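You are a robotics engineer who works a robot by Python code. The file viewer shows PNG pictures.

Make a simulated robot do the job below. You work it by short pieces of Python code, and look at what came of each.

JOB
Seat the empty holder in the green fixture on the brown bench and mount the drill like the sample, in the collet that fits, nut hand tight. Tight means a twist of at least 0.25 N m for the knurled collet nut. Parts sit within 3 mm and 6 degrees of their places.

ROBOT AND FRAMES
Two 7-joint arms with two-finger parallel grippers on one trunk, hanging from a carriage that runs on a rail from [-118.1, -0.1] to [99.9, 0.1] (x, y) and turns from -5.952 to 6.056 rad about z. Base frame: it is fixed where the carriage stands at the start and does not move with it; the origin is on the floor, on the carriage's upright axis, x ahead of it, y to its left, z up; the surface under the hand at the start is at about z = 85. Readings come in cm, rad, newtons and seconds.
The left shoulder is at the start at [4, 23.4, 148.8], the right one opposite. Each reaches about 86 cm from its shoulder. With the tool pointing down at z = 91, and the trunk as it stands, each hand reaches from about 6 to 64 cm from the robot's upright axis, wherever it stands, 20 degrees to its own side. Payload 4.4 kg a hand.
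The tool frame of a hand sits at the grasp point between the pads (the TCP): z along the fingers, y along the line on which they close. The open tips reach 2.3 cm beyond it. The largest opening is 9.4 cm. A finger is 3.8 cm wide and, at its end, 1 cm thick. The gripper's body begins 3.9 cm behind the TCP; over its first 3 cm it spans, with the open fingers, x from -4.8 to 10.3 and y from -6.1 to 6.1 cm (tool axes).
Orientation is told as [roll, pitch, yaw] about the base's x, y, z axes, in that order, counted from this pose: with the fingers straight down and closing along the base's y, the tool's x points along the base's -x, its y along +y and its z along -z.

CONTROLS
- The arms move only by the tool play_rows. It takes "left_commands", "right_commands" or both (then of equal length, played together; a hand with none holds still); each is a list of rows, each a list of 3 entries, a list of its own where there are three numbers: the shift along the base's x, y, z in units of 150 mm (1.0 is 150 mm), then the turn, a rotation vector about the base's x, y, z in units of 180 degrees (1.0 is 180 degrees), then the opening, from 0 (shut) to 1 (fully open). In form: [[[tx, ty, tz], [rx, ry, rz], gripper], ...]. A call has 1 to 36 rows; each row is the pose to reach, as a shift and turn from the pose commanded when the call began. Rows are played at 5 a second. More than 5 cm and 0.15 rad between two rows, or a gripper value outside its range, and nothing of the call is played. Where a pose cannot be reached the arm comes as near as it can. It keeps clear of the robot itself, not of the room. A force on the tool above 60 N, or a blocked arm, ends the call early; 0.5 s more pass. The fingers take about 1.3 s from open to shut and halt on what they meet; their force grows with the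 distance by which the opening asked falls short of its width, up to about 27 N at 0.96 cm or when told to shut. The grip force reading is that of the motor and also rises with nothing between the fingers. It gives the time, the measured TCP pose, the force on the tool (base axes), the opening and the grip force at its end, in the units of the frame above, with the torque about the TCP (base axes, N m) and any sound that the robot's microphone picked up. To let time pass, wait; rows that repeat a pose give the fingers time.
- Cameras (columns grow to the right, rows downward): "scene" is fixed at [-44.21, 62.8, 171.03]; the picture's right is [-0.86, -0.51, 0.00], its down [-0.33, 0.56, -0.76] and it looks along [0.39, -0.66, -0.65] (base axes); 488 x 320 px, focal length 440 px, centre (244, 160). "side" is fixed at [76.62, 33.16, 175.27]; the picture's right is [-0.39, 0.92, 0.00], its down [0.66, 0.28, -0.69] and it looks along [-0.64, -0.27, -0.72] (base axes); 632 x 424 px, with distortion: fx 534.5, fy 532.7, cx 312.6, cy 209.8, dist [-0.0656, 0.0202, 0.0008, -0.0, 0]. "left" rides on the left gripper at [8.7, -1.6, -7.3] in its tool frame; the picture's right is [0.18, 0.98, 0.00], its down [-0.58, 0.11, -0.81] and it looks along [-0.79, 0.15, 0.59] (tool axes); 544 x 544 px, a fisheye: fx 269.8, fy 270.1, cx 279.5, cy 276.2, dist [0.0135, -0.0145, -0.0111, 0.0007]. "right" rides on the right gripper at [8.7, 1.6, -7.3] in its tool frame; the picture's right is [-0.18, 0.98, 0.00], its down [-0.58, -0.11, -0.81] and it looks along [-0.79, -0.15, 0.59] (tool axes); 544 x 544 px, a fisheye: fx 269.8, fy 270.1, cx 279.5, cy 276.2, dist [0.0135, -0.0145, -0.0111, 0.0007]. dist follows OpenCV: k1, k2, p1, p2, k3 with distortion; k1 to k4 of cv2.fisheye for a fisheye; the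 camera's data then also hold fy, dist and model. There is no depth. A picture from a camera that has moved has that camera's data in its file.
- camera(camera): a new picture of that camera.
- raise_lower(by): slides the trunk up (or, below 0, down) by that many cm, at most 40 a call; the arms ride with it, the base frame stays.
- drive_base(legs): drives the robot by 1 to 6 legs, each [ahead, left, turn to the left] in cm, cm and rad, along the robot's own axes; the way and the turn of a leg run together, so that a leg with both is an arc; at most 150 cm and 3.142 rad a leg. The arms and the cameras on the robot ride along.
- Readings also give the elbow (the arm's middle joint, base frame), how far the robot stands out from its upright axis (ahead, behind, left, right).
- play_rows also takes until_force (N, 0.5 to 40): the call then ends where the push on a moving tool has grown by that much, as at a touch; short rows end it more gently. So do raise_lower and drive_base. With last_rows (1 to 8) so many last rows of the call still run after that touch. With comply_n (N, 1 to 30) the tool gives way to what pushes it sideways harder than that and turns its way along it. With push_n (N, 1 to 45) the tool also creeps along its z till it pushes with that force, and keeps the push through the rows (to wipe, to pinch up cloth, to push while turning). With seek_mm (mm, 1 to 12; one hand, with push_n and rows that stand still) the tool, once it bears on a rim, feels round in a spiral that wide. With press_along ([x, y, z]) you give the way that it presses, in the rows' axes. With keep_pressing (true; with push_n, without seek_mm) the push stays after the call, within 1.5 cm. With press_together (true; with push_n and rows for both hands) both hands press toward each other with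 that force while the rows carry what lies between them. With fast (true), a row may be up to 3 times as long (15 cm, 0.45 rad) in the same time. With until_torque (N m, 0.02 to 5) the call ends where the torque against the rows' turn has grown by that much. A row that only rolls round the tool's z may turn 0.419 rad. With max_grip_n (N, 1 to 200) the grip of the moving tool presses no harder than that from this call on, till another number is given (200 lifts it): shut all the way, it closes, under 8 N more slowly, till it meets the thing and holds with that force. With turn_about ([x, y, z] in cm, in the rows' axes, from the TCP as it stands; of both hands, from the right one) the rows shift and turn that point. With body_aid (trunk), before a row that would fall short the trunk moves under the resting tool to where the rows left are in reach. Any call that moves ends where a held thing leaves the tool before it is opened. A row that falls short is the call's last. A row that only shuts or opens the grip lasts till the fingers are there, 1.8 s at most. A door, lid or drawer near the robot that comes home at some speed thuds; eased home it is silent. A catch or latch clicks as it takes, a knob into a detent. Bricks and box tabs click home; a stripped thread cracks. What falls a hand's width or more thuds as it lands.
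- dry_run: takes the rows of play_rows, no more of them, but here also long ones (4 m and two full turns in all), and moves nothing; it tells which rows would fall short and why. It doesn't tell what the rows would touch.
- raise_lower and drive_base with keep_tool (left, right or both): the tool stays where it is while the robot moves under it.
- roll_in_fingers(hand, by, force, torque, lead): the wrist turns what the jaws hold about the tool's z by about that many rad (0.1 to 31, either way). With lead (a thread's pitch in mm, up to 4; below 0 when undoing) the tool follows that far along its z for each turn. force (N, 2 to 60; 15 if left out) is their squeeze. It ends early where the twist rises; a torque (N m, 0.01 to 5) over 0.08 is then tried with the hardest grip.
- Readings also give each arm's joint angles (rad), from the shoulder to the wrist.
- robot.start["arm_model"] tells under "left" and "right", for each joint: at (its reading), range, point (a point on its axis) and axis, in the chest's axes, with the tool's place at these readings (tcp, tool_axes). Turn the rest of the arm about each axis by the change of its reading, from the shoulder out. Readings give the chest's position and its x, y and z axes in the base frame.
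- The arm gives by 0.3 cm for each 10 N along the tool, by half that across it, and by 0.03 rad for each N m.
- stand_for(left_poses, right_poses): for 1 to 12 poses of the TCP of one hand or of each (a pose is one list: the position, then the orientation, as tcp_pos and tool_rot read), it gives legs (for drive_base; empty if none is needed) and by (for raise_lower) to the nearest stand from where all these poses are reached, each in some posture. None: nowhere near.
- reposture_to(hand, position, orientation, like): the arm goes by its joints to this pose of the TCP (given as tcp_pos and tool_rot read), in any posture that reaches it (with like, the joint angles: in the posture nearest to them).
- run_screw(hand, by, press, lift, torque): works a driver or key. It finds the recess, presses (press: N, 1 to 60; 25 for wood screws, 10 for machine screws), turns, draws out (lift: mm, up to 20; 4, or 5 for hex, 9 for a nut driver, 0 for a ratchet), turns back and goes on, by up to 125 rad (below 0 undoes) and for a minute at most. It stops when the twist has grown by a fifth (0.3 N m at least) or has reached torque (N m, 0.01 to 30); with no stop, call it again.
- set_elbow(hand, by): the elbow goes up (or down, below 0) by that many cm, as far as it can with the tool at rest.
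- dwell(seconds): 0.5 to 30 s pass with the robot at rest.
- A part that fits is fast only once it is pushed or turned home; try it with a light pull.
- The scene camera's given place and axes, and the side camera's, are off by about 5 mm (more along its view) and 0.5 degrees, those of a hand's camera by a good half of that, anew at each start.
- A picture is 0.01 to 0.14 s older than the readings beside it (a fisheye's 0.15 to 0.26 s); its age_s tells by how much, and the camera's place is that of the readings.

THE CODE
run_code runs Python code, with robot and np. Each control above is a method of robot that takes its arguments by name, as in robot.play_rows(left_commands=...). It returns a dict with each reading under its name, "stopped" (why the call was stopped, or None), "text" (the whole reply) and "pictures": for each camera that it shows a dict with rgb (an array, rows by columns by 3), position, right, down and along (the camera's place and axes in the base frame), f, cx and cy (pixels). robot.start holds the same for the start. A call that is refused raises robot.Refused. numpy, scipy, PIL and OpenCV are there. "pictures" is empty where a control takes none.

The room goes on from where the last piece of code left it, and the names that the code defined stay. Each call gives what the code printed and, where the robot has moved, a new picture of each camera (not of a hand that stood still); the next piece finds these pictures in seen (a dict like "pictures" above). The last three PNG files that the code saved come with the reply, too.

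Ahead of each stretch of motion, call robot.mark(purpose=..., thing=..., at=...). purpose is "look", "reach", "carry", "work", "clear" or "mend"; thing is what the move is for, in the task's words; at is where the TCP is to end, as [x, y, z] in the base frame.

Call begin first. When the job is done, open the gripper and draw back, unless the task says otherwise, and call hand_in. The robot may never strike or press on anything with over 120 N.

Request:
begin()

```text
The code runs in /workdir/runs/start0.
time_s: 0.0
left_tcp_pos: [49.41, 33.96, 119.53]
left_tool_rot: [0.0, 0.001, -0.001]
left_wrist_force: [0.0, 0.2, -0.7]
left_moment: [-0.01, 0.0, 0.01]
left_width: 9.4
left_grasp_force: 0.1
left_joint angles: [0.812, 0.949, -0.906, 1.803, 1.169, -1.669, 0.689]
left_elbow: [22.52, 52.55, 133.89]
right_tcp_pos: [61.18, -11.17, 114.47]
right_tool_rot: [-0.001, -0.001, 0.0]
right_wrist_force: [-0.2, -0.8, -1.0]
right_moment: [-0.01, 0.01, -0.02]
right_width: 9.39
right_grasp_force: 0.0
right_joint angles: [0.869, 0.195, -0.782, 1.211, 0.695, -1.773, 0.632]
right_elbow: [33.85, -28.58, 126.79]
trunk travel left (down, up): [-62.5, 14.5]
robot x, y, heading: [0.15, -0.17, -0.001]
stands out: [66.5, 9.4, 60.7, 36.9]
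chest position: [-0.05, -0.01, 148.87]
chest axes: [[1.0, 0.0, 0.0], [0.0, 1.0, 0.0], [0.0, 0.0, 1.0]]
at 0 s; pictures: scene, right, left, side
```

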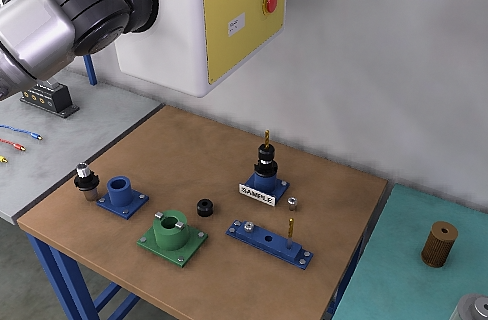

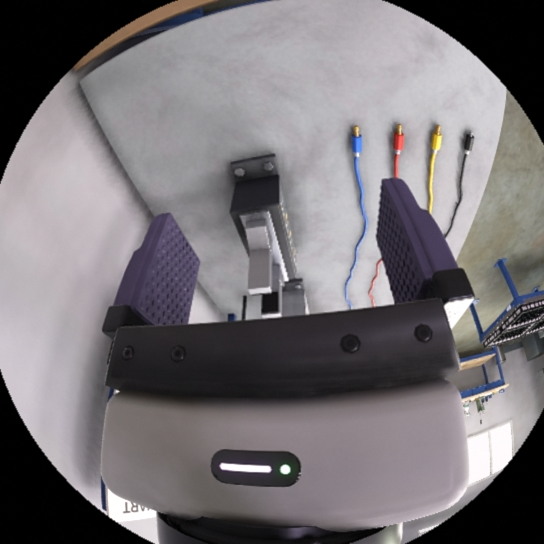

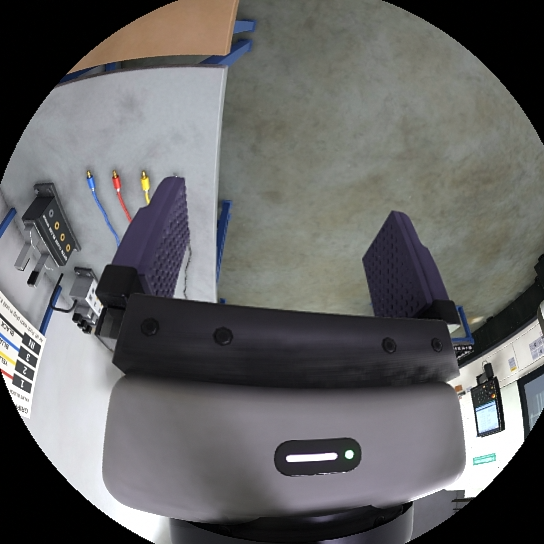

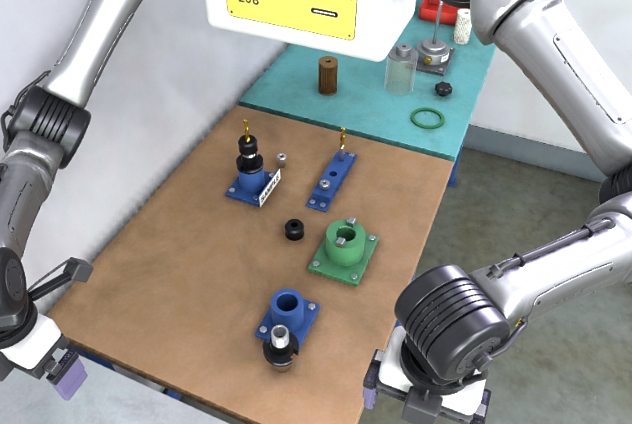

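```python
import numpy as np, cv2, json
from PIL import Image
st=robot.start
for k,v in st.items():
    if k not in('pictures',): print(k, v if k!='text' else '')
P=st['pictures']
for k,v in P.items():
    print(k,{a:(b if a!='rgb' else b.shape) for a,b in v.items()})
def crop(p,box,s,name):
    im=Image.fromarray(np.asarray(p['rgb']).astype(np.uint8)).crop(box)
    im=im.resize((im.width*s,im.height*s),Image.BICUBIC); im.save(name)
crop(P['scene'],(50,110,340,290),4,'a.png')
crop(P['side'],(200,100,410,390),4,'b.png')
```

```text
stopped None
text 
time_s 0.0
left_tcp_pos [49.41, 33.96, 119.53]
left_tool_rot [0.0, 0.001, -0.001]
left_wrist_force [0.0, 0.2, -0.7]
left_moment [-0.01, 0.0, 0.01]
left_width 9.4
left_grasp_force 0.1
left_joint angles [0.812, 0.949, -0.906, 1.803, 1.169, -1.669, 0.689]
left_elbow [22.52, 52.55, 133.89]
right_tcp_pos [61.18, -11.17, 114.47]
right_tool_rot [-0.001, -0.001, 0.0]
right_wrist_force [-0.2, -0.8, -1.0]
right_moment [-0.01, 0.01, -0.02]
right_width 9.39
right_grasp_force 0.0
right_joint angles [0.869, 0.195, -0.782, 1.211, 0.695, -1.773, 0.632]
right_elbow [33.85, -28.58, 126.79]
trunk travel left (down, up) [-62.5, 14.5]
robot x, y, heading [0.15, -0.17, -0.001]
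stands out [66.5, 9.4, 60.7, 36.9]
chest position [-0.05, -0.01, 148.87]
chest axes [[1.0, 0.0, 0.0], [0.0, 1.0, 0.0], [0.0, 0.0, 1.0]]
arm_model {'left': {'at': [0.81071, 0.94963, -0.90617, 1.8031, 1.16955, -1.66941, 0.68975], 'range': [[-1.15192, 2.96706], [-0.40143, 2.56563], [-2.56563, 2.56563], [0.03491, 2.51327], [-2.86234, 2.86234], [-2.00713, 2.00713], [-3.00197, 3.00197]], 'point': [[4.0, 16.14, 0.0], [4.0, 23.43, 0.0], [8.74, 32.57, -4.5], [22.58, 52.45, -15.0], [32.5, 48.01, -15.19], [49.5, 33.99, -13.01], [49.49, 33.99, -18.51]], 'axis': [[0.0, -1.0, 0.0], [0.6889, 0.0, 0.7248], [-0.4219, -0.8132, 0.401], [-0.1788, -0.359, -0.9161], [-0.7678, 0.6331, -0.0983], [-0.6361, -0.7716, 0.0001], [0.0001, 0.0, 1.0]], 'slides': [False, False, False, False, False, False, False], 'tcp': [49.49, 33.99, -29.21], 'tool_axes': [[-1.0, -0.0002, 0.0001], [-0.0002, 1.0, 0.0], [-0.0001, 0.0, -1.0]]}, 'right': {'at': [0.86848, 0.19635, -0.78191, 1.21108, 0.69447, -1.77308, 0.63129], 'range': [[-1.15192, 2.96706], [-0.40143, 2.56563], [-2.56563, 2.56563], [0.03491, 2.51327], [-2.86234, 2.86234], [-2.00713, 2.00713], [-3.00197, 3.00197]], 'point': [[4.0, -16.14, 0.0], [4.0, -23.44, 0.0], [12.41, -25.63, -7.12], [33.8, -28.58, -22.31], [43.61, -23.89, -22.57], [61.11, -11.09, -18.12], [61.11, -11.09, -23.62]], 'axis': [[0.0, -1.0, 0.0], [-0.646, 0.0, -0.7634], [0.7487, -0.195, -0.6336], [0.3495, -0.6959, 0.6273], [0.7908, 0.5782, 0.2009], [0.5901, -0.8073, 0.0005], [0.0003, -0.0004, -1.0]], 'slides': [False, False, False, False, False, False, False], 'tcp': [61.12, -11.1, -34.32], 'tool_axes': [[-1.0, 0.0, -0.0003], [0.0, 1.0, -0.0004], [0.0003, -0.0004, -1.0]]}}
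scene {'position': array([-44.21,  62.8 , 171.03]), 'right': array([-0.8626, -0.5058,  0.    ]), 'down': array([-0.327 ,  0.5576, -0.763 ]), 'along': array([ 0.386 , -0.6582, -0.6464]), 'f': 439.6, 'cx': 244.0, 'cy': 160.0, 'age_s': 0.098, 'rgb': (320, 488, 3)}
right {'position': array([ 52.43,  -9.52, 122.  ]), 'right': array([0.1823, 0.9832, 0.001 ]), 'down': array([ 0.5805, -0.1085,  0.807 ]), 'along': array([ 0.7936, -0.1466, -0.5906]), 'f': 269.8, 'cx': 279.5, 'cy': 276.2, 'fy': 270.1, 'dist': array([ 0.0135, -0.0145, -0.0111,  0.0007]), 'model': 'fisheye', 'age_s': 0.199, 'rgb': (544, 544, 3)}
left {'position': array([ 40.77,  32.2 , 126.99]), 'right': array([-1.842e-01,  9.829e-01, -3.000e-04]), 'down': array([0.581 , 0.1091, 0.8065]), 'along': array([ 0.7928,  0.1484, -0.5911]), 'f': 269.8, 'cx': 279.5, 'cy': 276.2, 'fy': 270.1, 'dist': array([ 0.0135, -0.0145, -0.0111,  0.0007]), 'model': 'fisheye', 'age_s': 0.177, 'rgb': (544, 544, 3)}
side {'position': array([ 76.62,  33.16, 175.27]), 'right': array([-0.3903,  0.9207,  0.    ]), 'down': array([ 0.6626,  0.2809, -0.6944]), 'along': array([-0.6393, -0.271 , -0.7196]), 'f': 534.5, 'cx': 312.6, 'cy': 209.8, 'fy': 532.7, 'dist': array([-0.0656,  0.0202,  0.0008, -0.    ,  0.    ]), 'model': 'radial', 'age_s': 0.099, 'rgb': (424, 632, 3)}
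at 0 s; pictures: a.png, b.png
```

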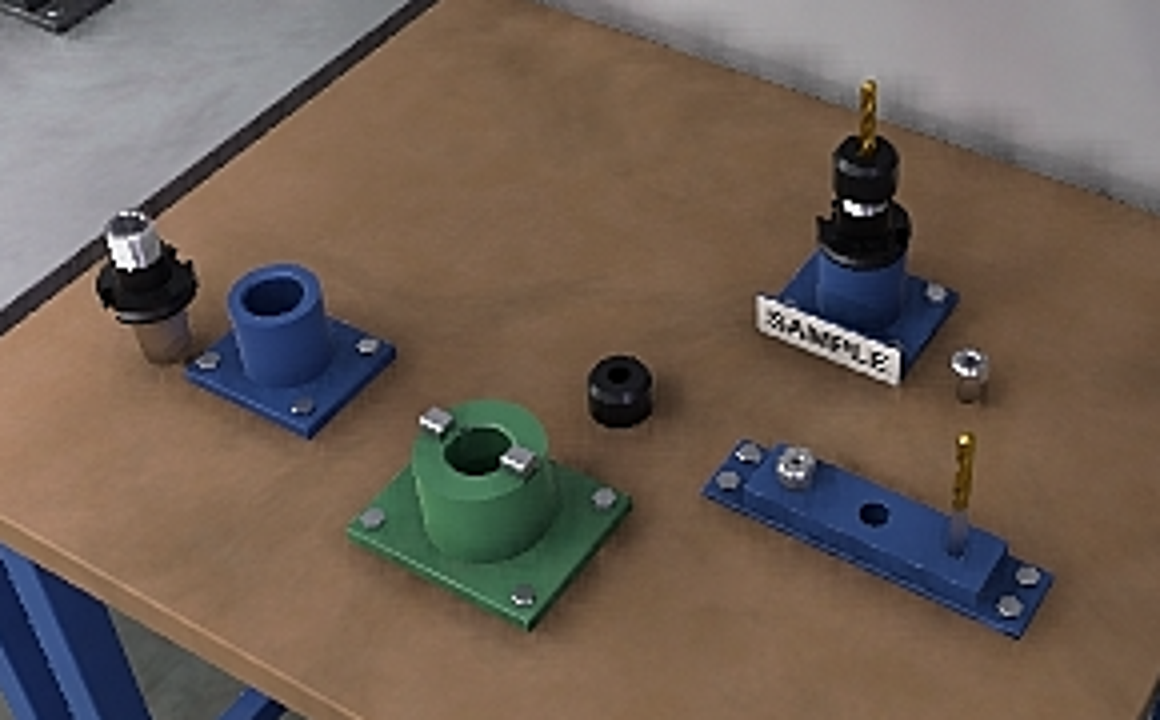

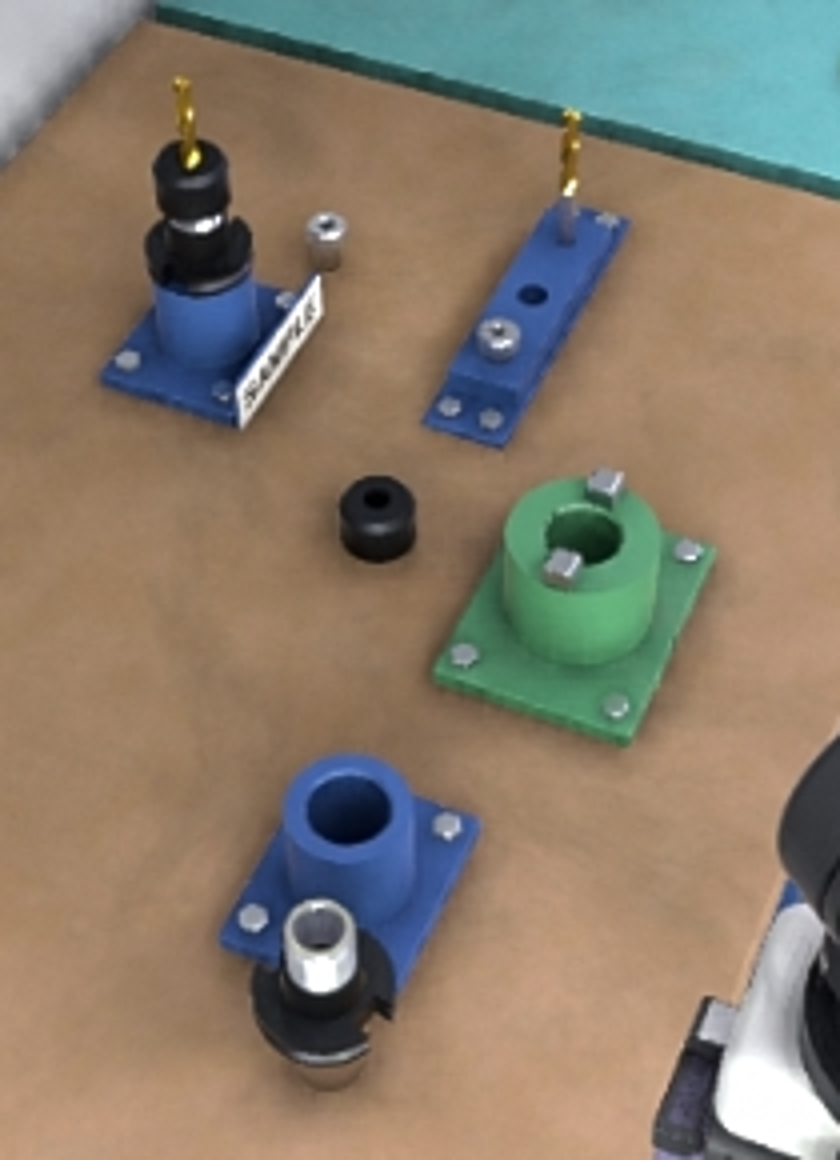

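```python
def ray(p,u,v):
    K=np.array([[p['f'],0,p['cx']],[0,p.get('fy',p['f']),p['cy']],[0,0,1.]])
    pt=np.array([[[u,v]]],float)
    m=p.get('model')
    if m=='fisheye':
        x=(u-p['cx'])/p['f']; y=(v-p['cy'])/p['fy']; td=np.hypot(x,y); k=p['dist']; t=td
        for _ in range(30):
            t=t-(t*(1+k[0]*t**2+k[1]*t**4+k[2]*t**6+k[3]*t**8)-td)/(1+3*k[0]*t**2+5*k[1]*t**4+7*k[2]*t**6+9*k[3]*t**8)
        d=np.array([x/max(td,1e-9)*np.sin(t),y/max(td,1e-9)*np.sin(t),np.cos(t)])
    else:
        n=cv2.undistortPoints(pt,K,np.array(p['dist'],float) if m else None)[0,0]; d=np.array([n[0],n[1],1])
    w=d[0]*np.array(p['right'])+d[1]*np.array(p['down'])+d[2]*np.array(p['along'])
    return np.array(p['position'],float),w/np.linalg.norm(w)
def proj(p,X):
    X=np.atleast_2d(np.array(X,float))-np.array(p['position'])
    c=np.stack([X@p['right'],X@p['down'],X@p['along']],1); m=p.get('model')
    if m=='fisheye':
        r=np.hypot(c[:,0],c[:,1]); t=np.arctan2(r,c[:,2]); k=p['dist']
        td=t*(1+k[0]*t**2+k[1]*t**4+k[2]*t**6+k[3]*t**8)
        x=c[:,0]/np.maximum(r,1e-9)*td;y=c[:,1]/np.maximum(r,1e-9)*td
    else:
        x=c[:,0]/c[:,2];y=c[:,1]/c[:,2]
        if m:
            k=p['dist'];r2=x*x+y*y;g=1+k[0]*r2+k[1]*r2**2+k[4]*r2**3
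            x,y=x*g+2*k[2]*x*y+k[3]*(r2+2*x*x),y*g+k[2]*(r2+2*y*y)+2*k[3]*x*y
    return np.stack([p['f']*x+p['cx'],p.get('fy',p['f'])*y+p['cy']],1)
def tri(*rays):
    A=np.zeros((3,3));b=np.zeros(3)
    for o,d in rays:
        M=np.eye(3)-np.outer(d,d);A+=M;b+=M@o
    X=np.linalg.solve(A,b)
    return X,[np.linalg.norm(np.cross(X-o,d)) for o,d in rays]
def onz(p,u,v,z):
    o,d=ray(p,u,v);return o+d*(z-o[2])/d[2]
A=lambda x,y:(50+x/4-.5,110+y/4-.5)
B=lambda x,y:(200+x/4-.5,100+y/4-.5)
pts={'holder top':((128,224),(319,927)),'blue pot':((274,295),(348,808)),'green hole':((478,450),(584,537)),
'key+x':((435,416),(563,562)),'key-x':((519,456),(605,481)),'nut':((619,374),(377,497)),'colR':((795,463),(498,333)),'colB':((969,360),(327,224)),
'drill tip':((965,434),(571,111)),'drill base':((956,551),(567,240)),'rack hole':((874,514),(533,294)),'sample tip':((868,82),(181,79)),'sample nut':((867,152),(191,163)),
'gb1':((372,517),(616,705)),'gb2':((523,595),(688,549)),'gcorner':((349,531),(630,738)),'gcorner2':((530,623),(716,549)),'bluebolt':((207,359),None),'bluebolt2':((302,405),(447,824)),
'bench corner':((437,0),None)}
for k,(a,b) in pts.items():
    if b is None: continue
    X,e=tri(ray(P['scene'],*A(*a)),ray(P['side'],*B(*b)));print(k,X.round(2),np.round(e,2))
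crop(P['scene'],(65,150,150,220),12,'a.png')
crop(P['side'],(250,280,330,380),10,'b.png')
```

```text
holder top [35.29  9.81 96.67] [0.31 0.31]
blue pot [26.61  6.91 92.11] [0.26 0.26]
green hole [ 6.68 11.05 92.25] [0.19 0.19]
key+x [ 9.75 11.02 93.52] [0.2 0.2]
key-x [ 3.58 10.99 93.43] [0.18 0.18]
nut [ 5.26 -1.39 88.5 ] [0.27 0.27]
colR [-8.790e+00  4.000e-02  8.929e+01] [0.25 0.25]
colB [-14.06 -13.57  89.06] [0.26 0.26]
drill tip [-19.66   0.11  98.  ] [0.22 0.22]
drill base [-19.85   0.17  87.86] [0.18 0.18]
rack hole [-14.32   0.09  87.84] [0.21 0.21]
sample tip [ -4.2  -16.85 105.86] [0.3 0.3]
sample nut [ -4.26 -16.89 100.13] [0.19 0.19]
gb1 [12.34 15.18 86.93] [0.19 0.19]
gb2 [ 0.85 15.21 86.98] [0.22 0.22]
gcorner [13.4  16.33 86.09] [0.13 0.13]
gcorner2 [-0.36 16.39 86.36] [0.1 0.1]
bluebolt2 [22.44 10.14 86.9 ] [0.29 0.29]
at 0 s; pictures: a.png, b.png
```

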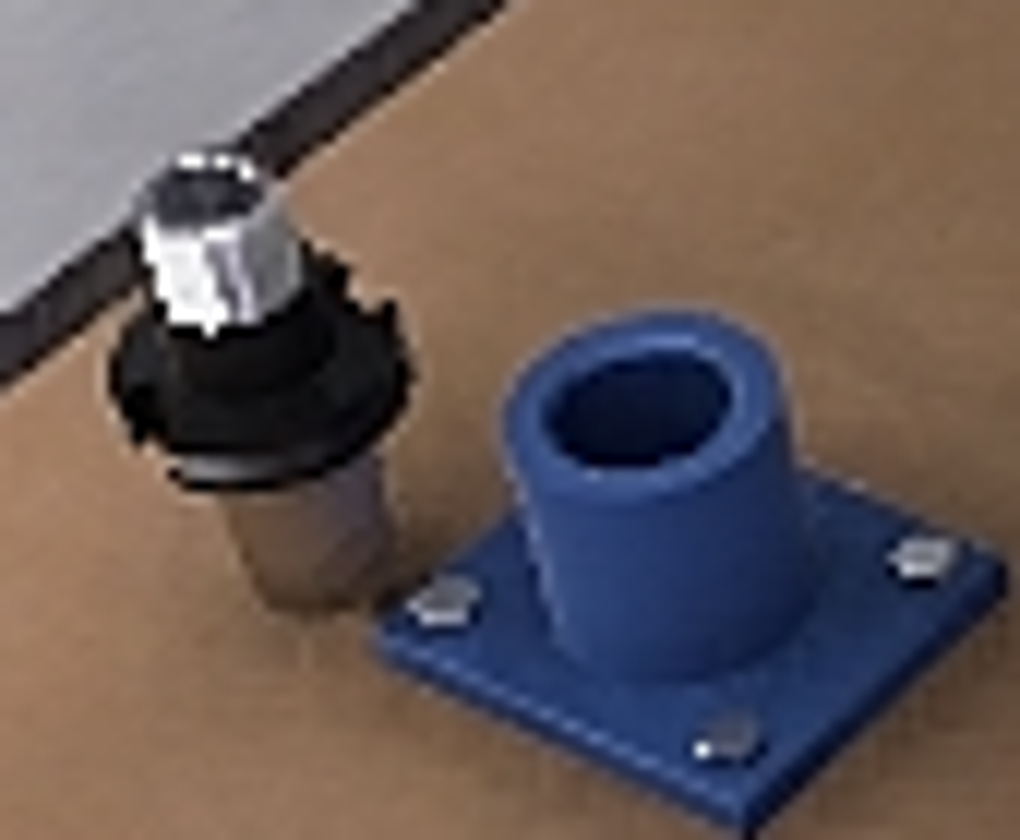

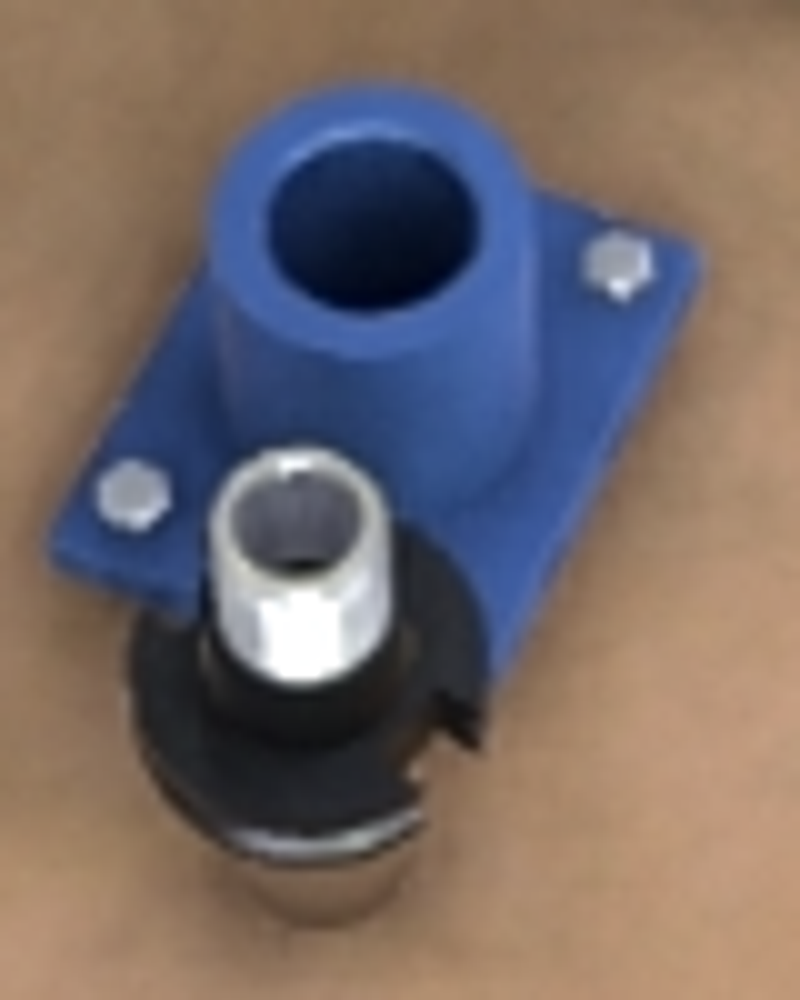

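```python
for nm,uv in {'bench back1':(163,104),'bench back2':(388,180),'front':(18,224)}.items(): print(nm,onz(P['scene'],*uv,85.3).round(1))
for nm,uv in {'back':(238,104),'front':(452,161),'back2':(50,314)}.items(): print(nm,onz(P['side'],*uv,85.3).round(1))
print('trunk',tri(ray(P['scene'],205,96),ray(P['side'],380,57)))
C=lambda x,y:(250+x/10-.5,280+y/10-.5)
for z in (91.5,92,92.5):
    print(z,[onz(P['side'],*C(*q),z).round(2) for q in [(485,720),(420,795),(440,690),(400,760),(130,670)]])
def multi(items,name,s=12):
    ims=[]
    for p,(u,v),(w,h) in items:
        im=Image.fromarray(np.asarray(p['rgb']).astype(np.uint8)).crop((u-w,v-h,u+w,v+h)); ims.append(im.resize((im.width*s,im.height*s),Image.BICUBIC))
    W=sum(i.width for i in ims);H=max(i.height for i in ims);o=Image.new('RGB',(W,H));x=0
    for i in ims:o.paste(i,(x,0));x+=i.width
    o.save(name)
multi([(P['side'],(324,185),(12,14)),(P['side'],(282,160),(12,14)),(P['side'],(342,146),(12,22)),(P['side'],(294,229),(14,14))],'a.png',14)
multi([(P['scene'],(249,227),(12,14)),(P['scene'],(292,203),(12,14)),(P['scene'],(290,234),(12,22)),(P['scene'],(205,207),(14,14))],'b.png',14)
multi([(P['scene'],(266,165),(25,42)),(P['side'],(250,158),(25,44))],'c.png',11)
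```

```text
bench back1 [ 47.4 -36.5  85.3]
bench back2 [-33.1 -37.7  85.3]
front [44.3 26.9 85.3]
back [-34.4 -37.5  85.3]
front [-33.5  25.5  85.3]
back2 [ 43.8 -37.7  85.3]
trunk (array([ -4.57959472,  10.441479  , 128.70971942]), [np.float64(1.6078868915055127), np.float64(1.6078868915055462)])
91.5 [array([34.82, 12.68, 91.5 ]), array([36.57, 12.24, 91.5 ]), array([34.59, 11.72, 91.5 ]), array([36.1 , 11.64, 91.5 ]), array([36.36,  6.56, 91.5 ])]
92 [array([35.07, 12.8 , 92.  ]), array([36.81, 12.37, 92.  ]), array([34.84, 11.85, 92.  ]), array([36.34, 11.77, 92.  ]), array([36.6 ,  6.72, 92.  ])]
92.5 [array([35.32, 12.93, 92.5 ]), array([37.05, 12.49, 92.5 ]), array([35.09, 11.98, 92.5 ]), array([36.58, 11.9 , 92.5 ]), array([36.84,  6.88, 92.5 ])]
at 0 s; pictures: a.png, b.png, c.png
```

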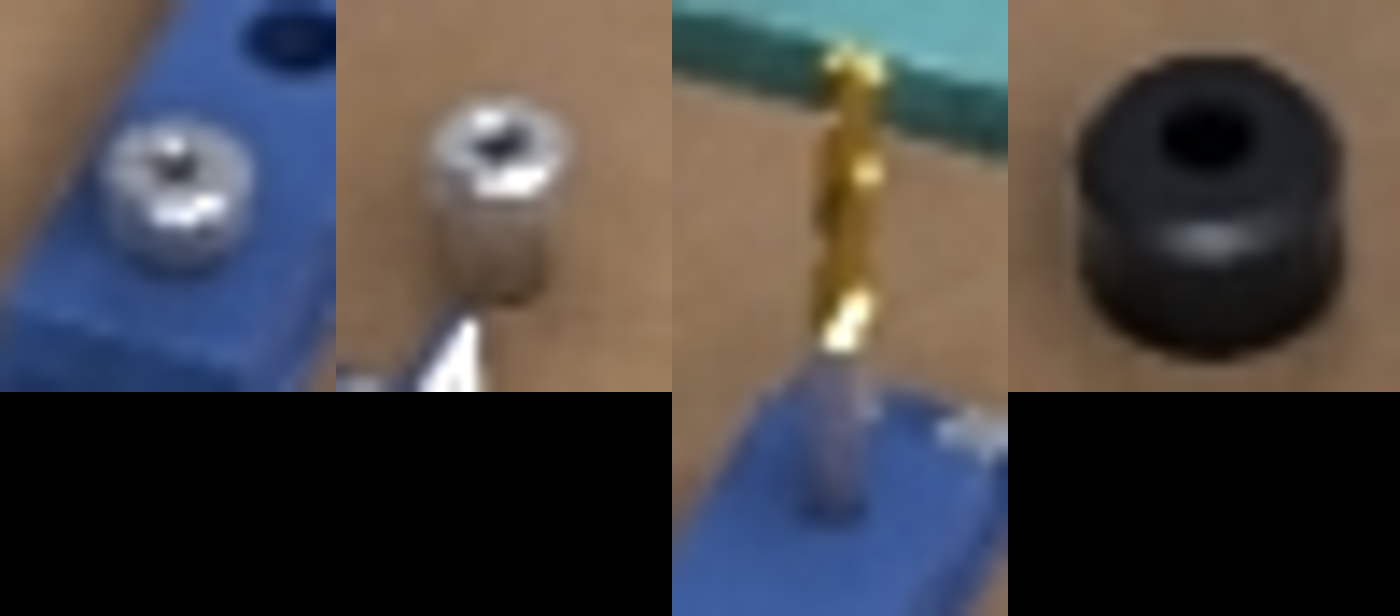

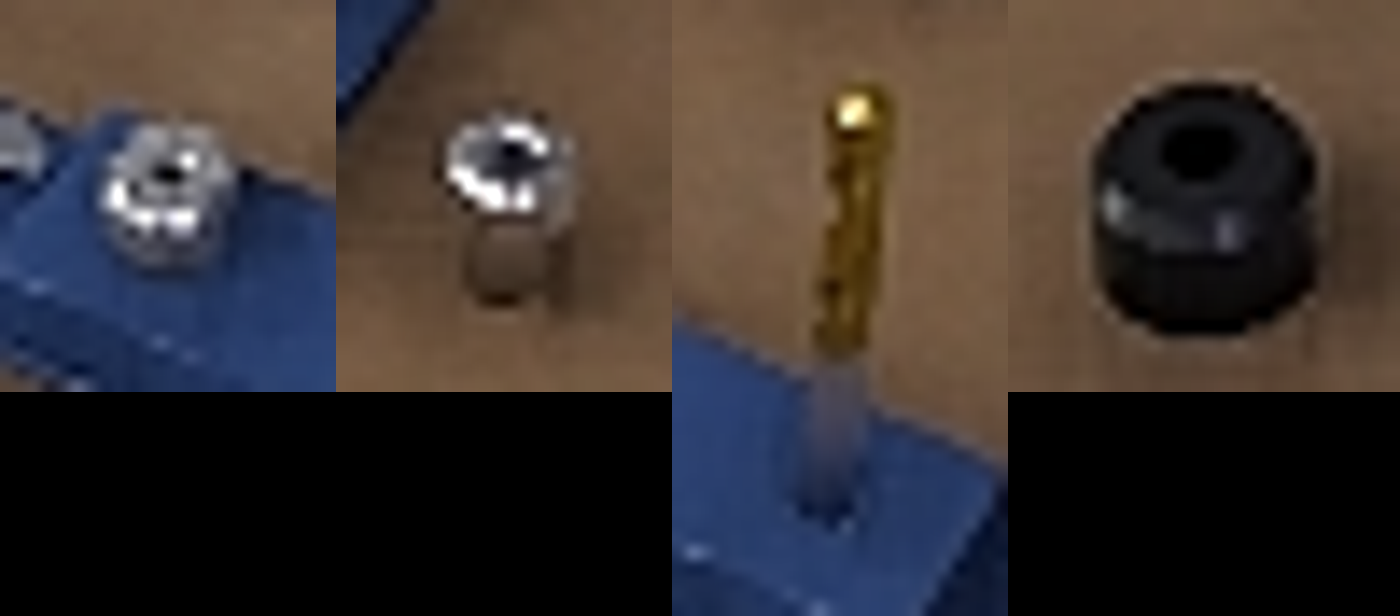

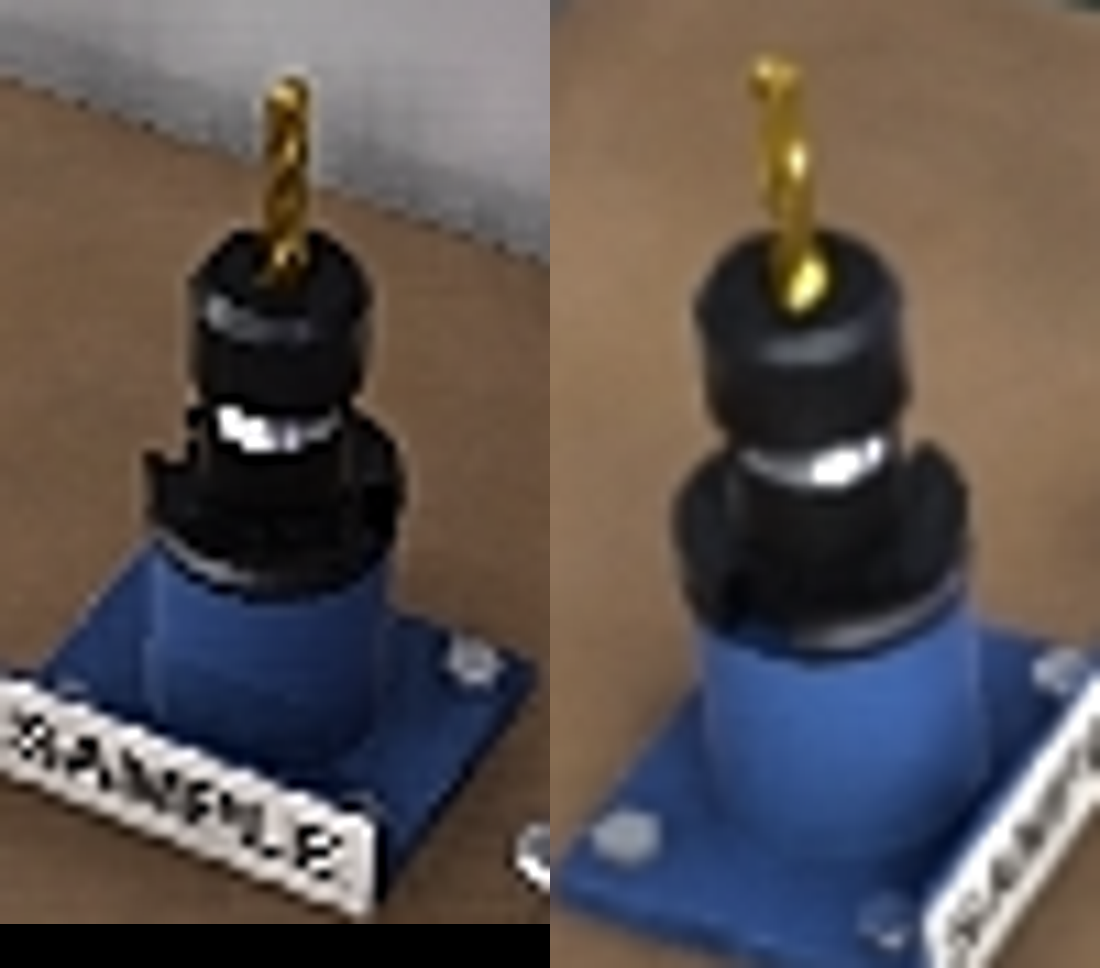

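```python
from scipy.spatial.transform import Rotation as Rot, Slerp
R0=np.diag([-1.,1,-1])
def RM(rpy): return Rot.from_euler('xyz',rpy).as_matrix()@R0
S={'r':st}
LOG=[]
def show(r,h='left'):
    S['r']=r
    print('t',r['time_s'],'stop',r['stopped'],'|',h,'pos',r[h+'_tcp_pos'],'rot',r[h+'_tool_rot'],'F',r[h+'_wrist_force'],'M',r[h+'_moment'],'w',r[h+'_width'],'g',r[h+'_grasp_force'])
    print('   q',r[h+'_joint angles'],'elbow',r[h+'_elbow'],'chest',r['chest position'])
    ex=[l for l in r['text'].split('\n') if not any(l.startswith(s) for s in('left_','right_','time_s','trunk travel','robot x','stands out','chest'))]
    if ex: print('   ',ex)
def pose(h='left'):
    return np.array(S['r'][h+'_tcp_pos'],float),np.array(S['r'][h+'_tool_rot'],float)
G={'left':1.0,'right':1.0}
def mkrows(way,rpy=None,g=None,h='left',step=3.5,astep=0.125,blend=3.0,rwin=(0,1),gwin=(0,1),nmin=3,p0=None):
    pm,r0=pose(h); p0=pm if p0 is None else np.array(p0,float)
    W=[p0]+[np.array(w,float) for w in np.atleast_2d(way)]
    pts=[W[0]]
    for i in range(1,len(W)-1):
        a,b,c=W[i-1],W[i],W[i+1]
        d1=min(blend,np.linalg.norm(b-a)*(.5 if i>1 else .6));d2=min(blend,np.linalg.norm(c-b)*(.5 if i<len(W)-2 else .6))
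        s=b+(a-b)/np.linalg.norm(a-b)*d1;e=b+(c-b)/np.linalg.norm(c-b)*d2
        pts+=[(1-t)**2*s+2*t*(1-t)*b+t*t*e for t in np.linspace(0,1,12)]
    pts.append(W[-1]);pts=np.array(pts)
    L=np.r_[0,np.cumsum(np.linalg.norm(np.diff(pts,axis=0),axis=1)+1e-9)]
    rv=np.zeros(3) if rpy is None else Rot.from_matrix(RM(rpy)@RM(r0).T).as_rotvec()
    g0=G[h];g1=g0 if g is None else g
    def ease(t,a=.25):
        v=1/(1-a);return np.where(t<a,v*t*t/(2*a),np.where(t>1-a,1-v*(1-t)**2/(2*a),v*(t-a/2)))
    for n in range(nmin,37):
        t=np.arange(n+1)/n;s=ease(t)
        Pp=np.stack([np.interp(s*L[-1],L,pts[:,k]) for k in range(3)],1)
        fr=ease(np.clip((t-rwin[0])/(rwin[1]-rwin[0]),0,1),.15)
        if np.linalg.norm(np.diff(Pp,axis=0),axis=1).max()<=step and np.diff(fr).max()*np.linalg.norm(rv)<=astep:break
    fg=np.clip((t-gwin[0])/(gwin[1]-gwin[0]),0,1)
    return [[((Pp[i]-p0)/15).tolist(),(rv*fr[i]/np.pi).tolist(),float(g0+(g1-g0)*fg[i])] for i in range(1,n+1)]
def play(rows,h='left',**kw):
    r=robot.play_rows(**{h+'_commands':rows},**kw);G[h]=rows[-1][2];show(r,h);return r
def go(way,rpy=None,g=None,h='left',opts={},**kw):
    return play(mkrows(way,rpy,g,h,**kw),h,**opts)
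V={}
def snap(name,cam='left'):
    r=robot.camera(camera=cam);p=r['pictures'][cam];p['tcp']=pose()[0];p['rot']=pose()[1];p['w']=S['r']['left_width'];V[name]=p;return p
rows=mkrows([[35.3,9.8,104.5]],[0,0,np.radians(75)],0.65)
print(len(rows),robot.dry_run(left_commands=rows)['text'])
robot.mark(purpose='reach',thing='empty holder',at=[35.3,9.8,95.3])
r=play(rows)
p=snap('h1');crop(p,(130,40,430,340),3,'a.png')
```

```text
13 every row is in reach
t 3.1 stop None | left pos [35.32, 9.77, 104.49] rot [0.004, -0.003, 1.311] F [-0.2, -0.1, -0.2] M [0.02, -0.03, 0.0] w 6.11 g 0.1
   q [0.374, 0.452, -0.988, 1.963, 0.569, -1.768, 2.381] elbow [18.43, 37.51, 116.79] chest [-0.05, -0.02, 148.84]
    ["left joints allow a turn about the tool's z of: [6.283, -1.396]"]
at 3 s; pictures: scene, left, side, a.png
```

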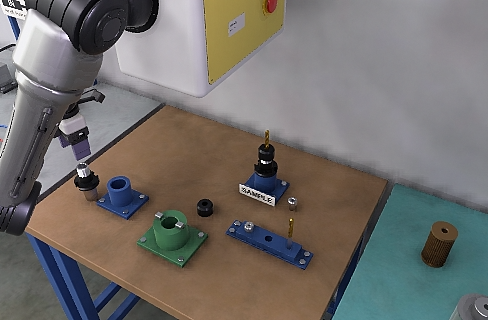

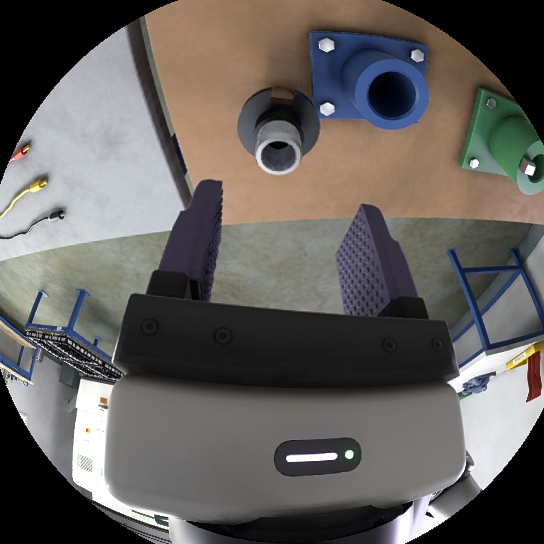

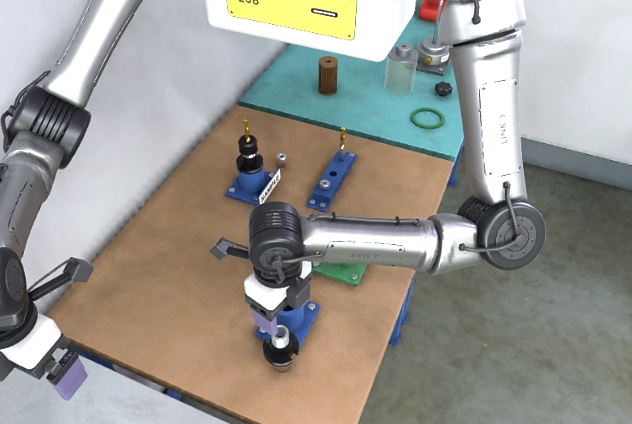

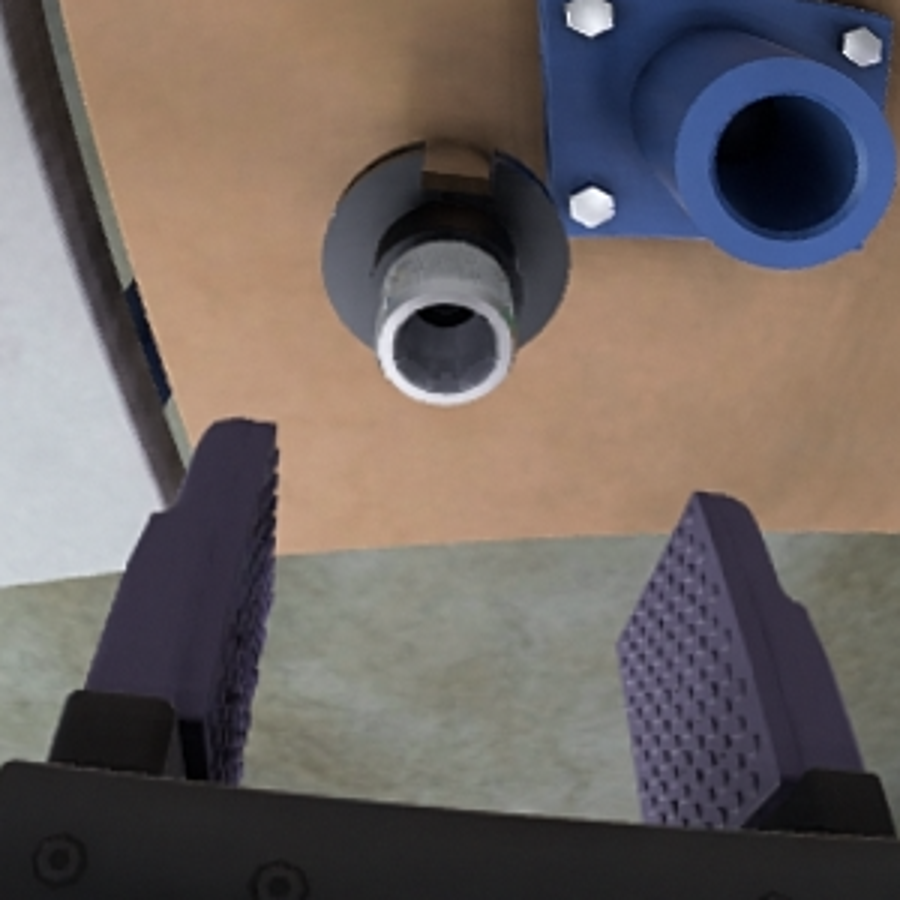

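```python
def ortho(p,c,z,half=4,px=900,grid=1.0):
    s=np.linspace(-half,half,px);X,Y=np.meshgrid(c[0]+s,c[1]-s)
    uv=proj(p,np.stack([X.ravel(),Y.ravel(),np.full(X.size,z)],1)).astype(np.float32)
    im=cv2.remap(np.asarray(p['rgb']).astype(np.uint8),uv[:,0].reshape(px,px),uv[:,1].reshape(px,px),cv2.INTER_CUBIC)
    if grid:
        for k in np.arange(np.ceil((c[0]-half)/grid),(c[0]+half)/grid)*grid:
            u=int(round((k-c[0]+half)/(2*half)*(px-1)));cv2.line(im,(u,0),(u,12),(255,255,0),1);cv2.putText(im,'%g'%k,(u-10,26),0,.45,(255,255,0),1)
            for m in np.arange(np.ceil((c[1]-half)/grid),(c[1]+half)/grid)*grid:
                v=int(round((c[1]+half-m)/(2*half)*(px-1)));cv2.circle(im,(u,v),1,(255,255,0),-1)
        for m in np.arange(np.ceil((c[1]-half)/grid),(c[1]+half)/grid)*grid:
            v=int(round((c[1]+half-m)/(2*half)*(px-1)));cv2.putText(im,'%g'%m,(2,v+4),0,.45,(255,255,0),1)
    return im
def save(im,n): Image.fromarray(im).save(n)
def zoom(p,box,s,curves=[],gamma=1.0,pts=[]):
    im=np.asarray(p['rgb']).astype(np.uint8)[box[1]:box[3],box[0]:box[2]]
    im=(255*(im/255.)**gamma).astype(np.uint8)
    im=cv2.resize(im,None,fx=s,fy=s,interpolation=cv2.INTER_CUBIC)
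    for cu in curves:
        uv=(proj(p,cu)-[box[0],box[1]]+.5)*s-.5
        for q in uv: cv2.circle(im,(int(round(q[0])),int(round(q[1]))),1,(255,0,0),-1)
    for q in pts:
        q=(np.array(q)-[box[0],box[1]]+.5)*s-.5;cv2.circle(im,(int(round(q[0])),int(round(q[1]))),2,(0,255,0),-1)
    return im
def circ(c,r,n=48): 
    a=np.linspace(0,2*np.pi,n,endpoint=False);return np.stack([c[0]+r*np.cos(a),c[1]+r*np.sin(a),np.full(n,c[2])],1)
def fingers(tcp,rot,w):
    R=RM(rot);out=[]
    for s in(-1,1):
        q=[[x,s*w/2,2.3] for x in np.linspace(-1.9,1.9,15)]+[[x,s*w/2,z] for x in(-1.9,1.9) for z in np.linspace(-2.3,2.3,15)]+[[1.9,s*(w/2+t),2.3] for t in np.linspace(0,1,5)]
        out.append(np.array(q)@R.T+tcp)
    return out
p=V['h1']
print(p['position'],(p['position']-p['tcp'])@RM(p['rot']))
save(zoom(p,(140,160,440,330),4,fingers(p['tcp'],p['rot'],6.11),.6),'a.png')
p0=P['left'];save(zoom(p0,(110,160,460,330),4,fingers(np.array(st['left_tcp_pos']),st['left_tool_rot'],9.4),.6),'b.png')
save(np.hstack([ortho(p,(35.3,9.8),96.5,4,700),ortho(p,(35.3,9.8),92.0,4,700)]),'c.png')
```

```text
[ 34.59   0.87 111.88] [ 8.76665223 -1.5510843  -7.42259699]
at 3 s; pictures: a.png, b.png, c.png
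```

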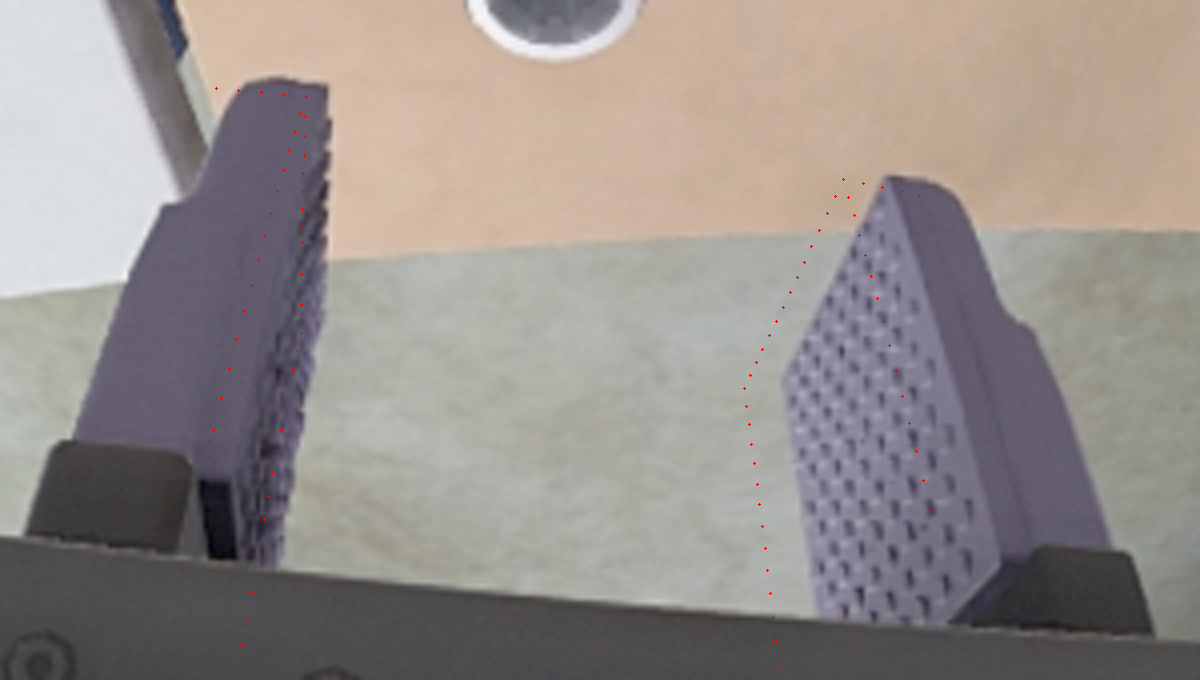

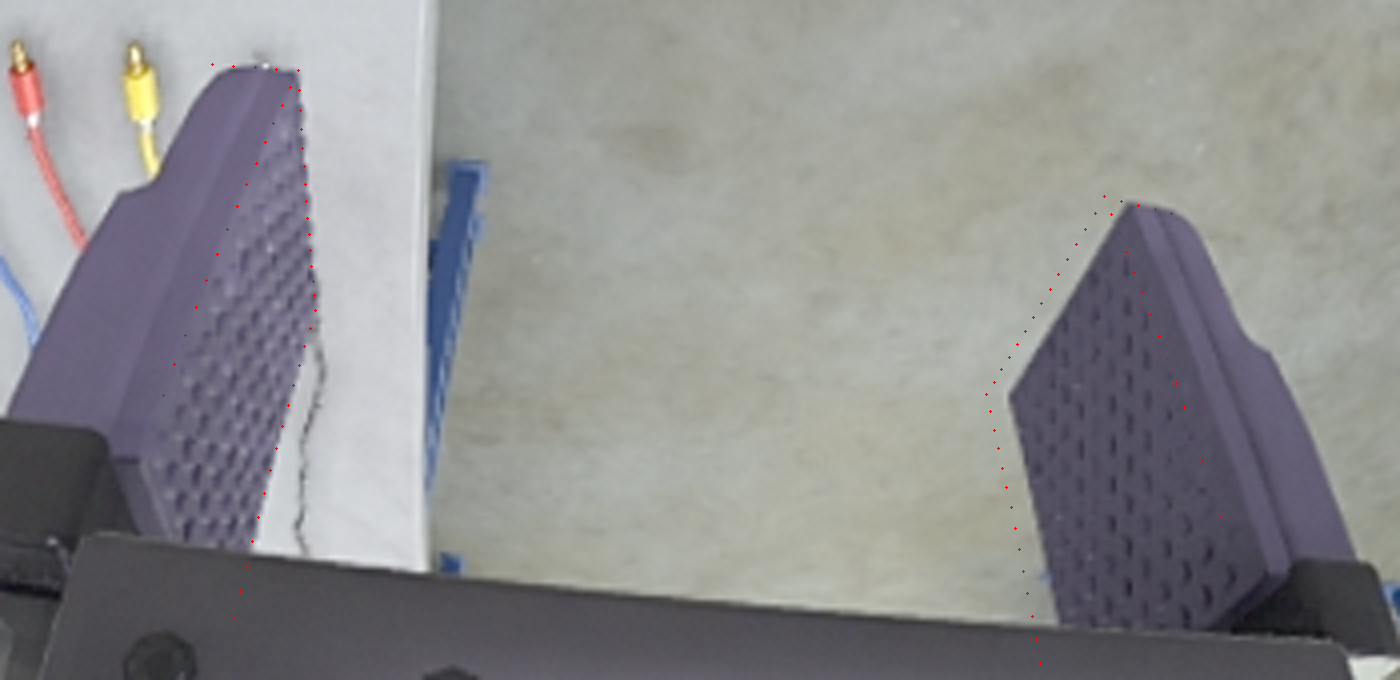

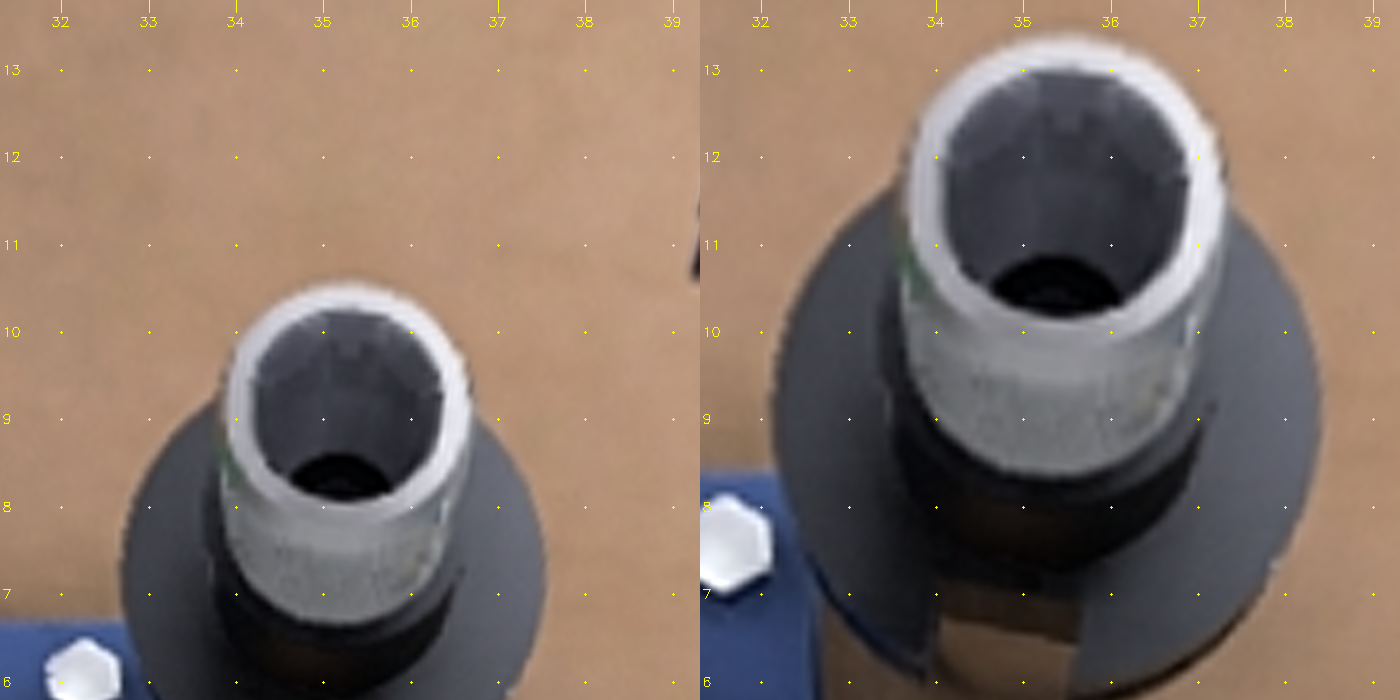

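```python
from scipy.optimize import least_squares
def camR(p): return np.stack([p['right'],p['down'],p['along']],1)
p0=P['left'];p0['tcp']=np.array(st['left_tcp_pos']);p0['rot']=np.array(st['left_tool_rot']);V['s0']=p0
for k in('s0','h1'):
    p=V[k];print(k,((p['position']-p['tcp'])@RM(p['rot'])).round(3),(RM(p['rot']).T@camR(p)).round(4).T.tolist())
pr=P['right'];print(((pr['position']-np.array(st['right_tcp_pos']))@RM(st['right_tool_rot'])).round(3),(RM(st['right_tool_rot']).T@camR(pr)).round(4).T.tolist())
Mt=np.array([8.7,-1.62,-7.35]);al=np.array([-.7932,.1476,.5908]);al/=np.linalg.norm(al);ri=np.array([al[1],-al[0],0]);ri/=np.linalg.norm(ri)
MR=np.stack([ri,np.cross(al,ri),al],1);print(MR.T)
def toolcam(x):
    q=dict(V['h1']);R=MR@Rot.from_rotvec(x[3:6]).as_matrix();q.update(position=Mt+x[:3],right=R[:,0],down=R[:,1],along=R[:,2]);return q
FO=[(6.11,-1,1,(221.25,181.0)),(6.11,1,1,(361.0,203.75)),(6.11,1,-1,(335.25,254.5)),(9.4,-1,1,(184,177.5)),(9.4,-1,-1,(188.75,238.25)),(9.4,1,1,(391.75,210.5)),(9.4,1,-1,(362,259))]
def fres(x):
    q=toolcam(x)
    return np.concatenate([(proj(q,[e*(1.9+x[7]),s*(w/2+x[6]),2.3+x[8]])[0]-uv)/.6 for w,s,e,uv in FO])
def f(x): return np.r_[fres(x),x[:3]/.2,x[3:6]/.004,x[6]/.1,x[7]/.05,x[8]/.07]
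sol=least_squares(f,np.zeros(9));print(sol.x.round(4),(fres(sol.x)*.6).round(1));CX=sol.x.copy()
```

```text
s0 [ 8.646 -1.769 -7.451] [[0.1852, 0.9827, 0.0005], [-0.5801, 0.1097, -0.8071], [-0.7932, 0.1492, 0.5903]]
h1 [ 8.767 -1.551 -7.423] [[0.1843, 0.9829, 0.0009], [-0.5832, 0.11, -0.8048], [-0.7912, 0.1478, 0.5935]]
[ 8.742  1.642 -7.54 ] [[-0.1823, 0.9832, -0.0018], [-0.5813, -0.1093, -0.8063], [-0.793, -0.146, 0.5915]]
[[ 0.18294135  0.98312383  0.        ]
 [-0.58083053  0.10808193 -0.80681732]
 [-0.79320133  0.14760025  0.59080099]]
[-1.621e-01 -2.558e-01  4.910e-02 -4.000e-04 -2.000e-03  2.000e-04
  9.990e-02 -2.800e-02 -6.000e-03] [ 0.1  0.2  0.4 -0.4 -0.1  0.7 -0.   0.4 -0.1 -0.6 -0.1 -0.3 -0.3 -0. ]
at 3 s; pictures: none, as the robot has not moved
```

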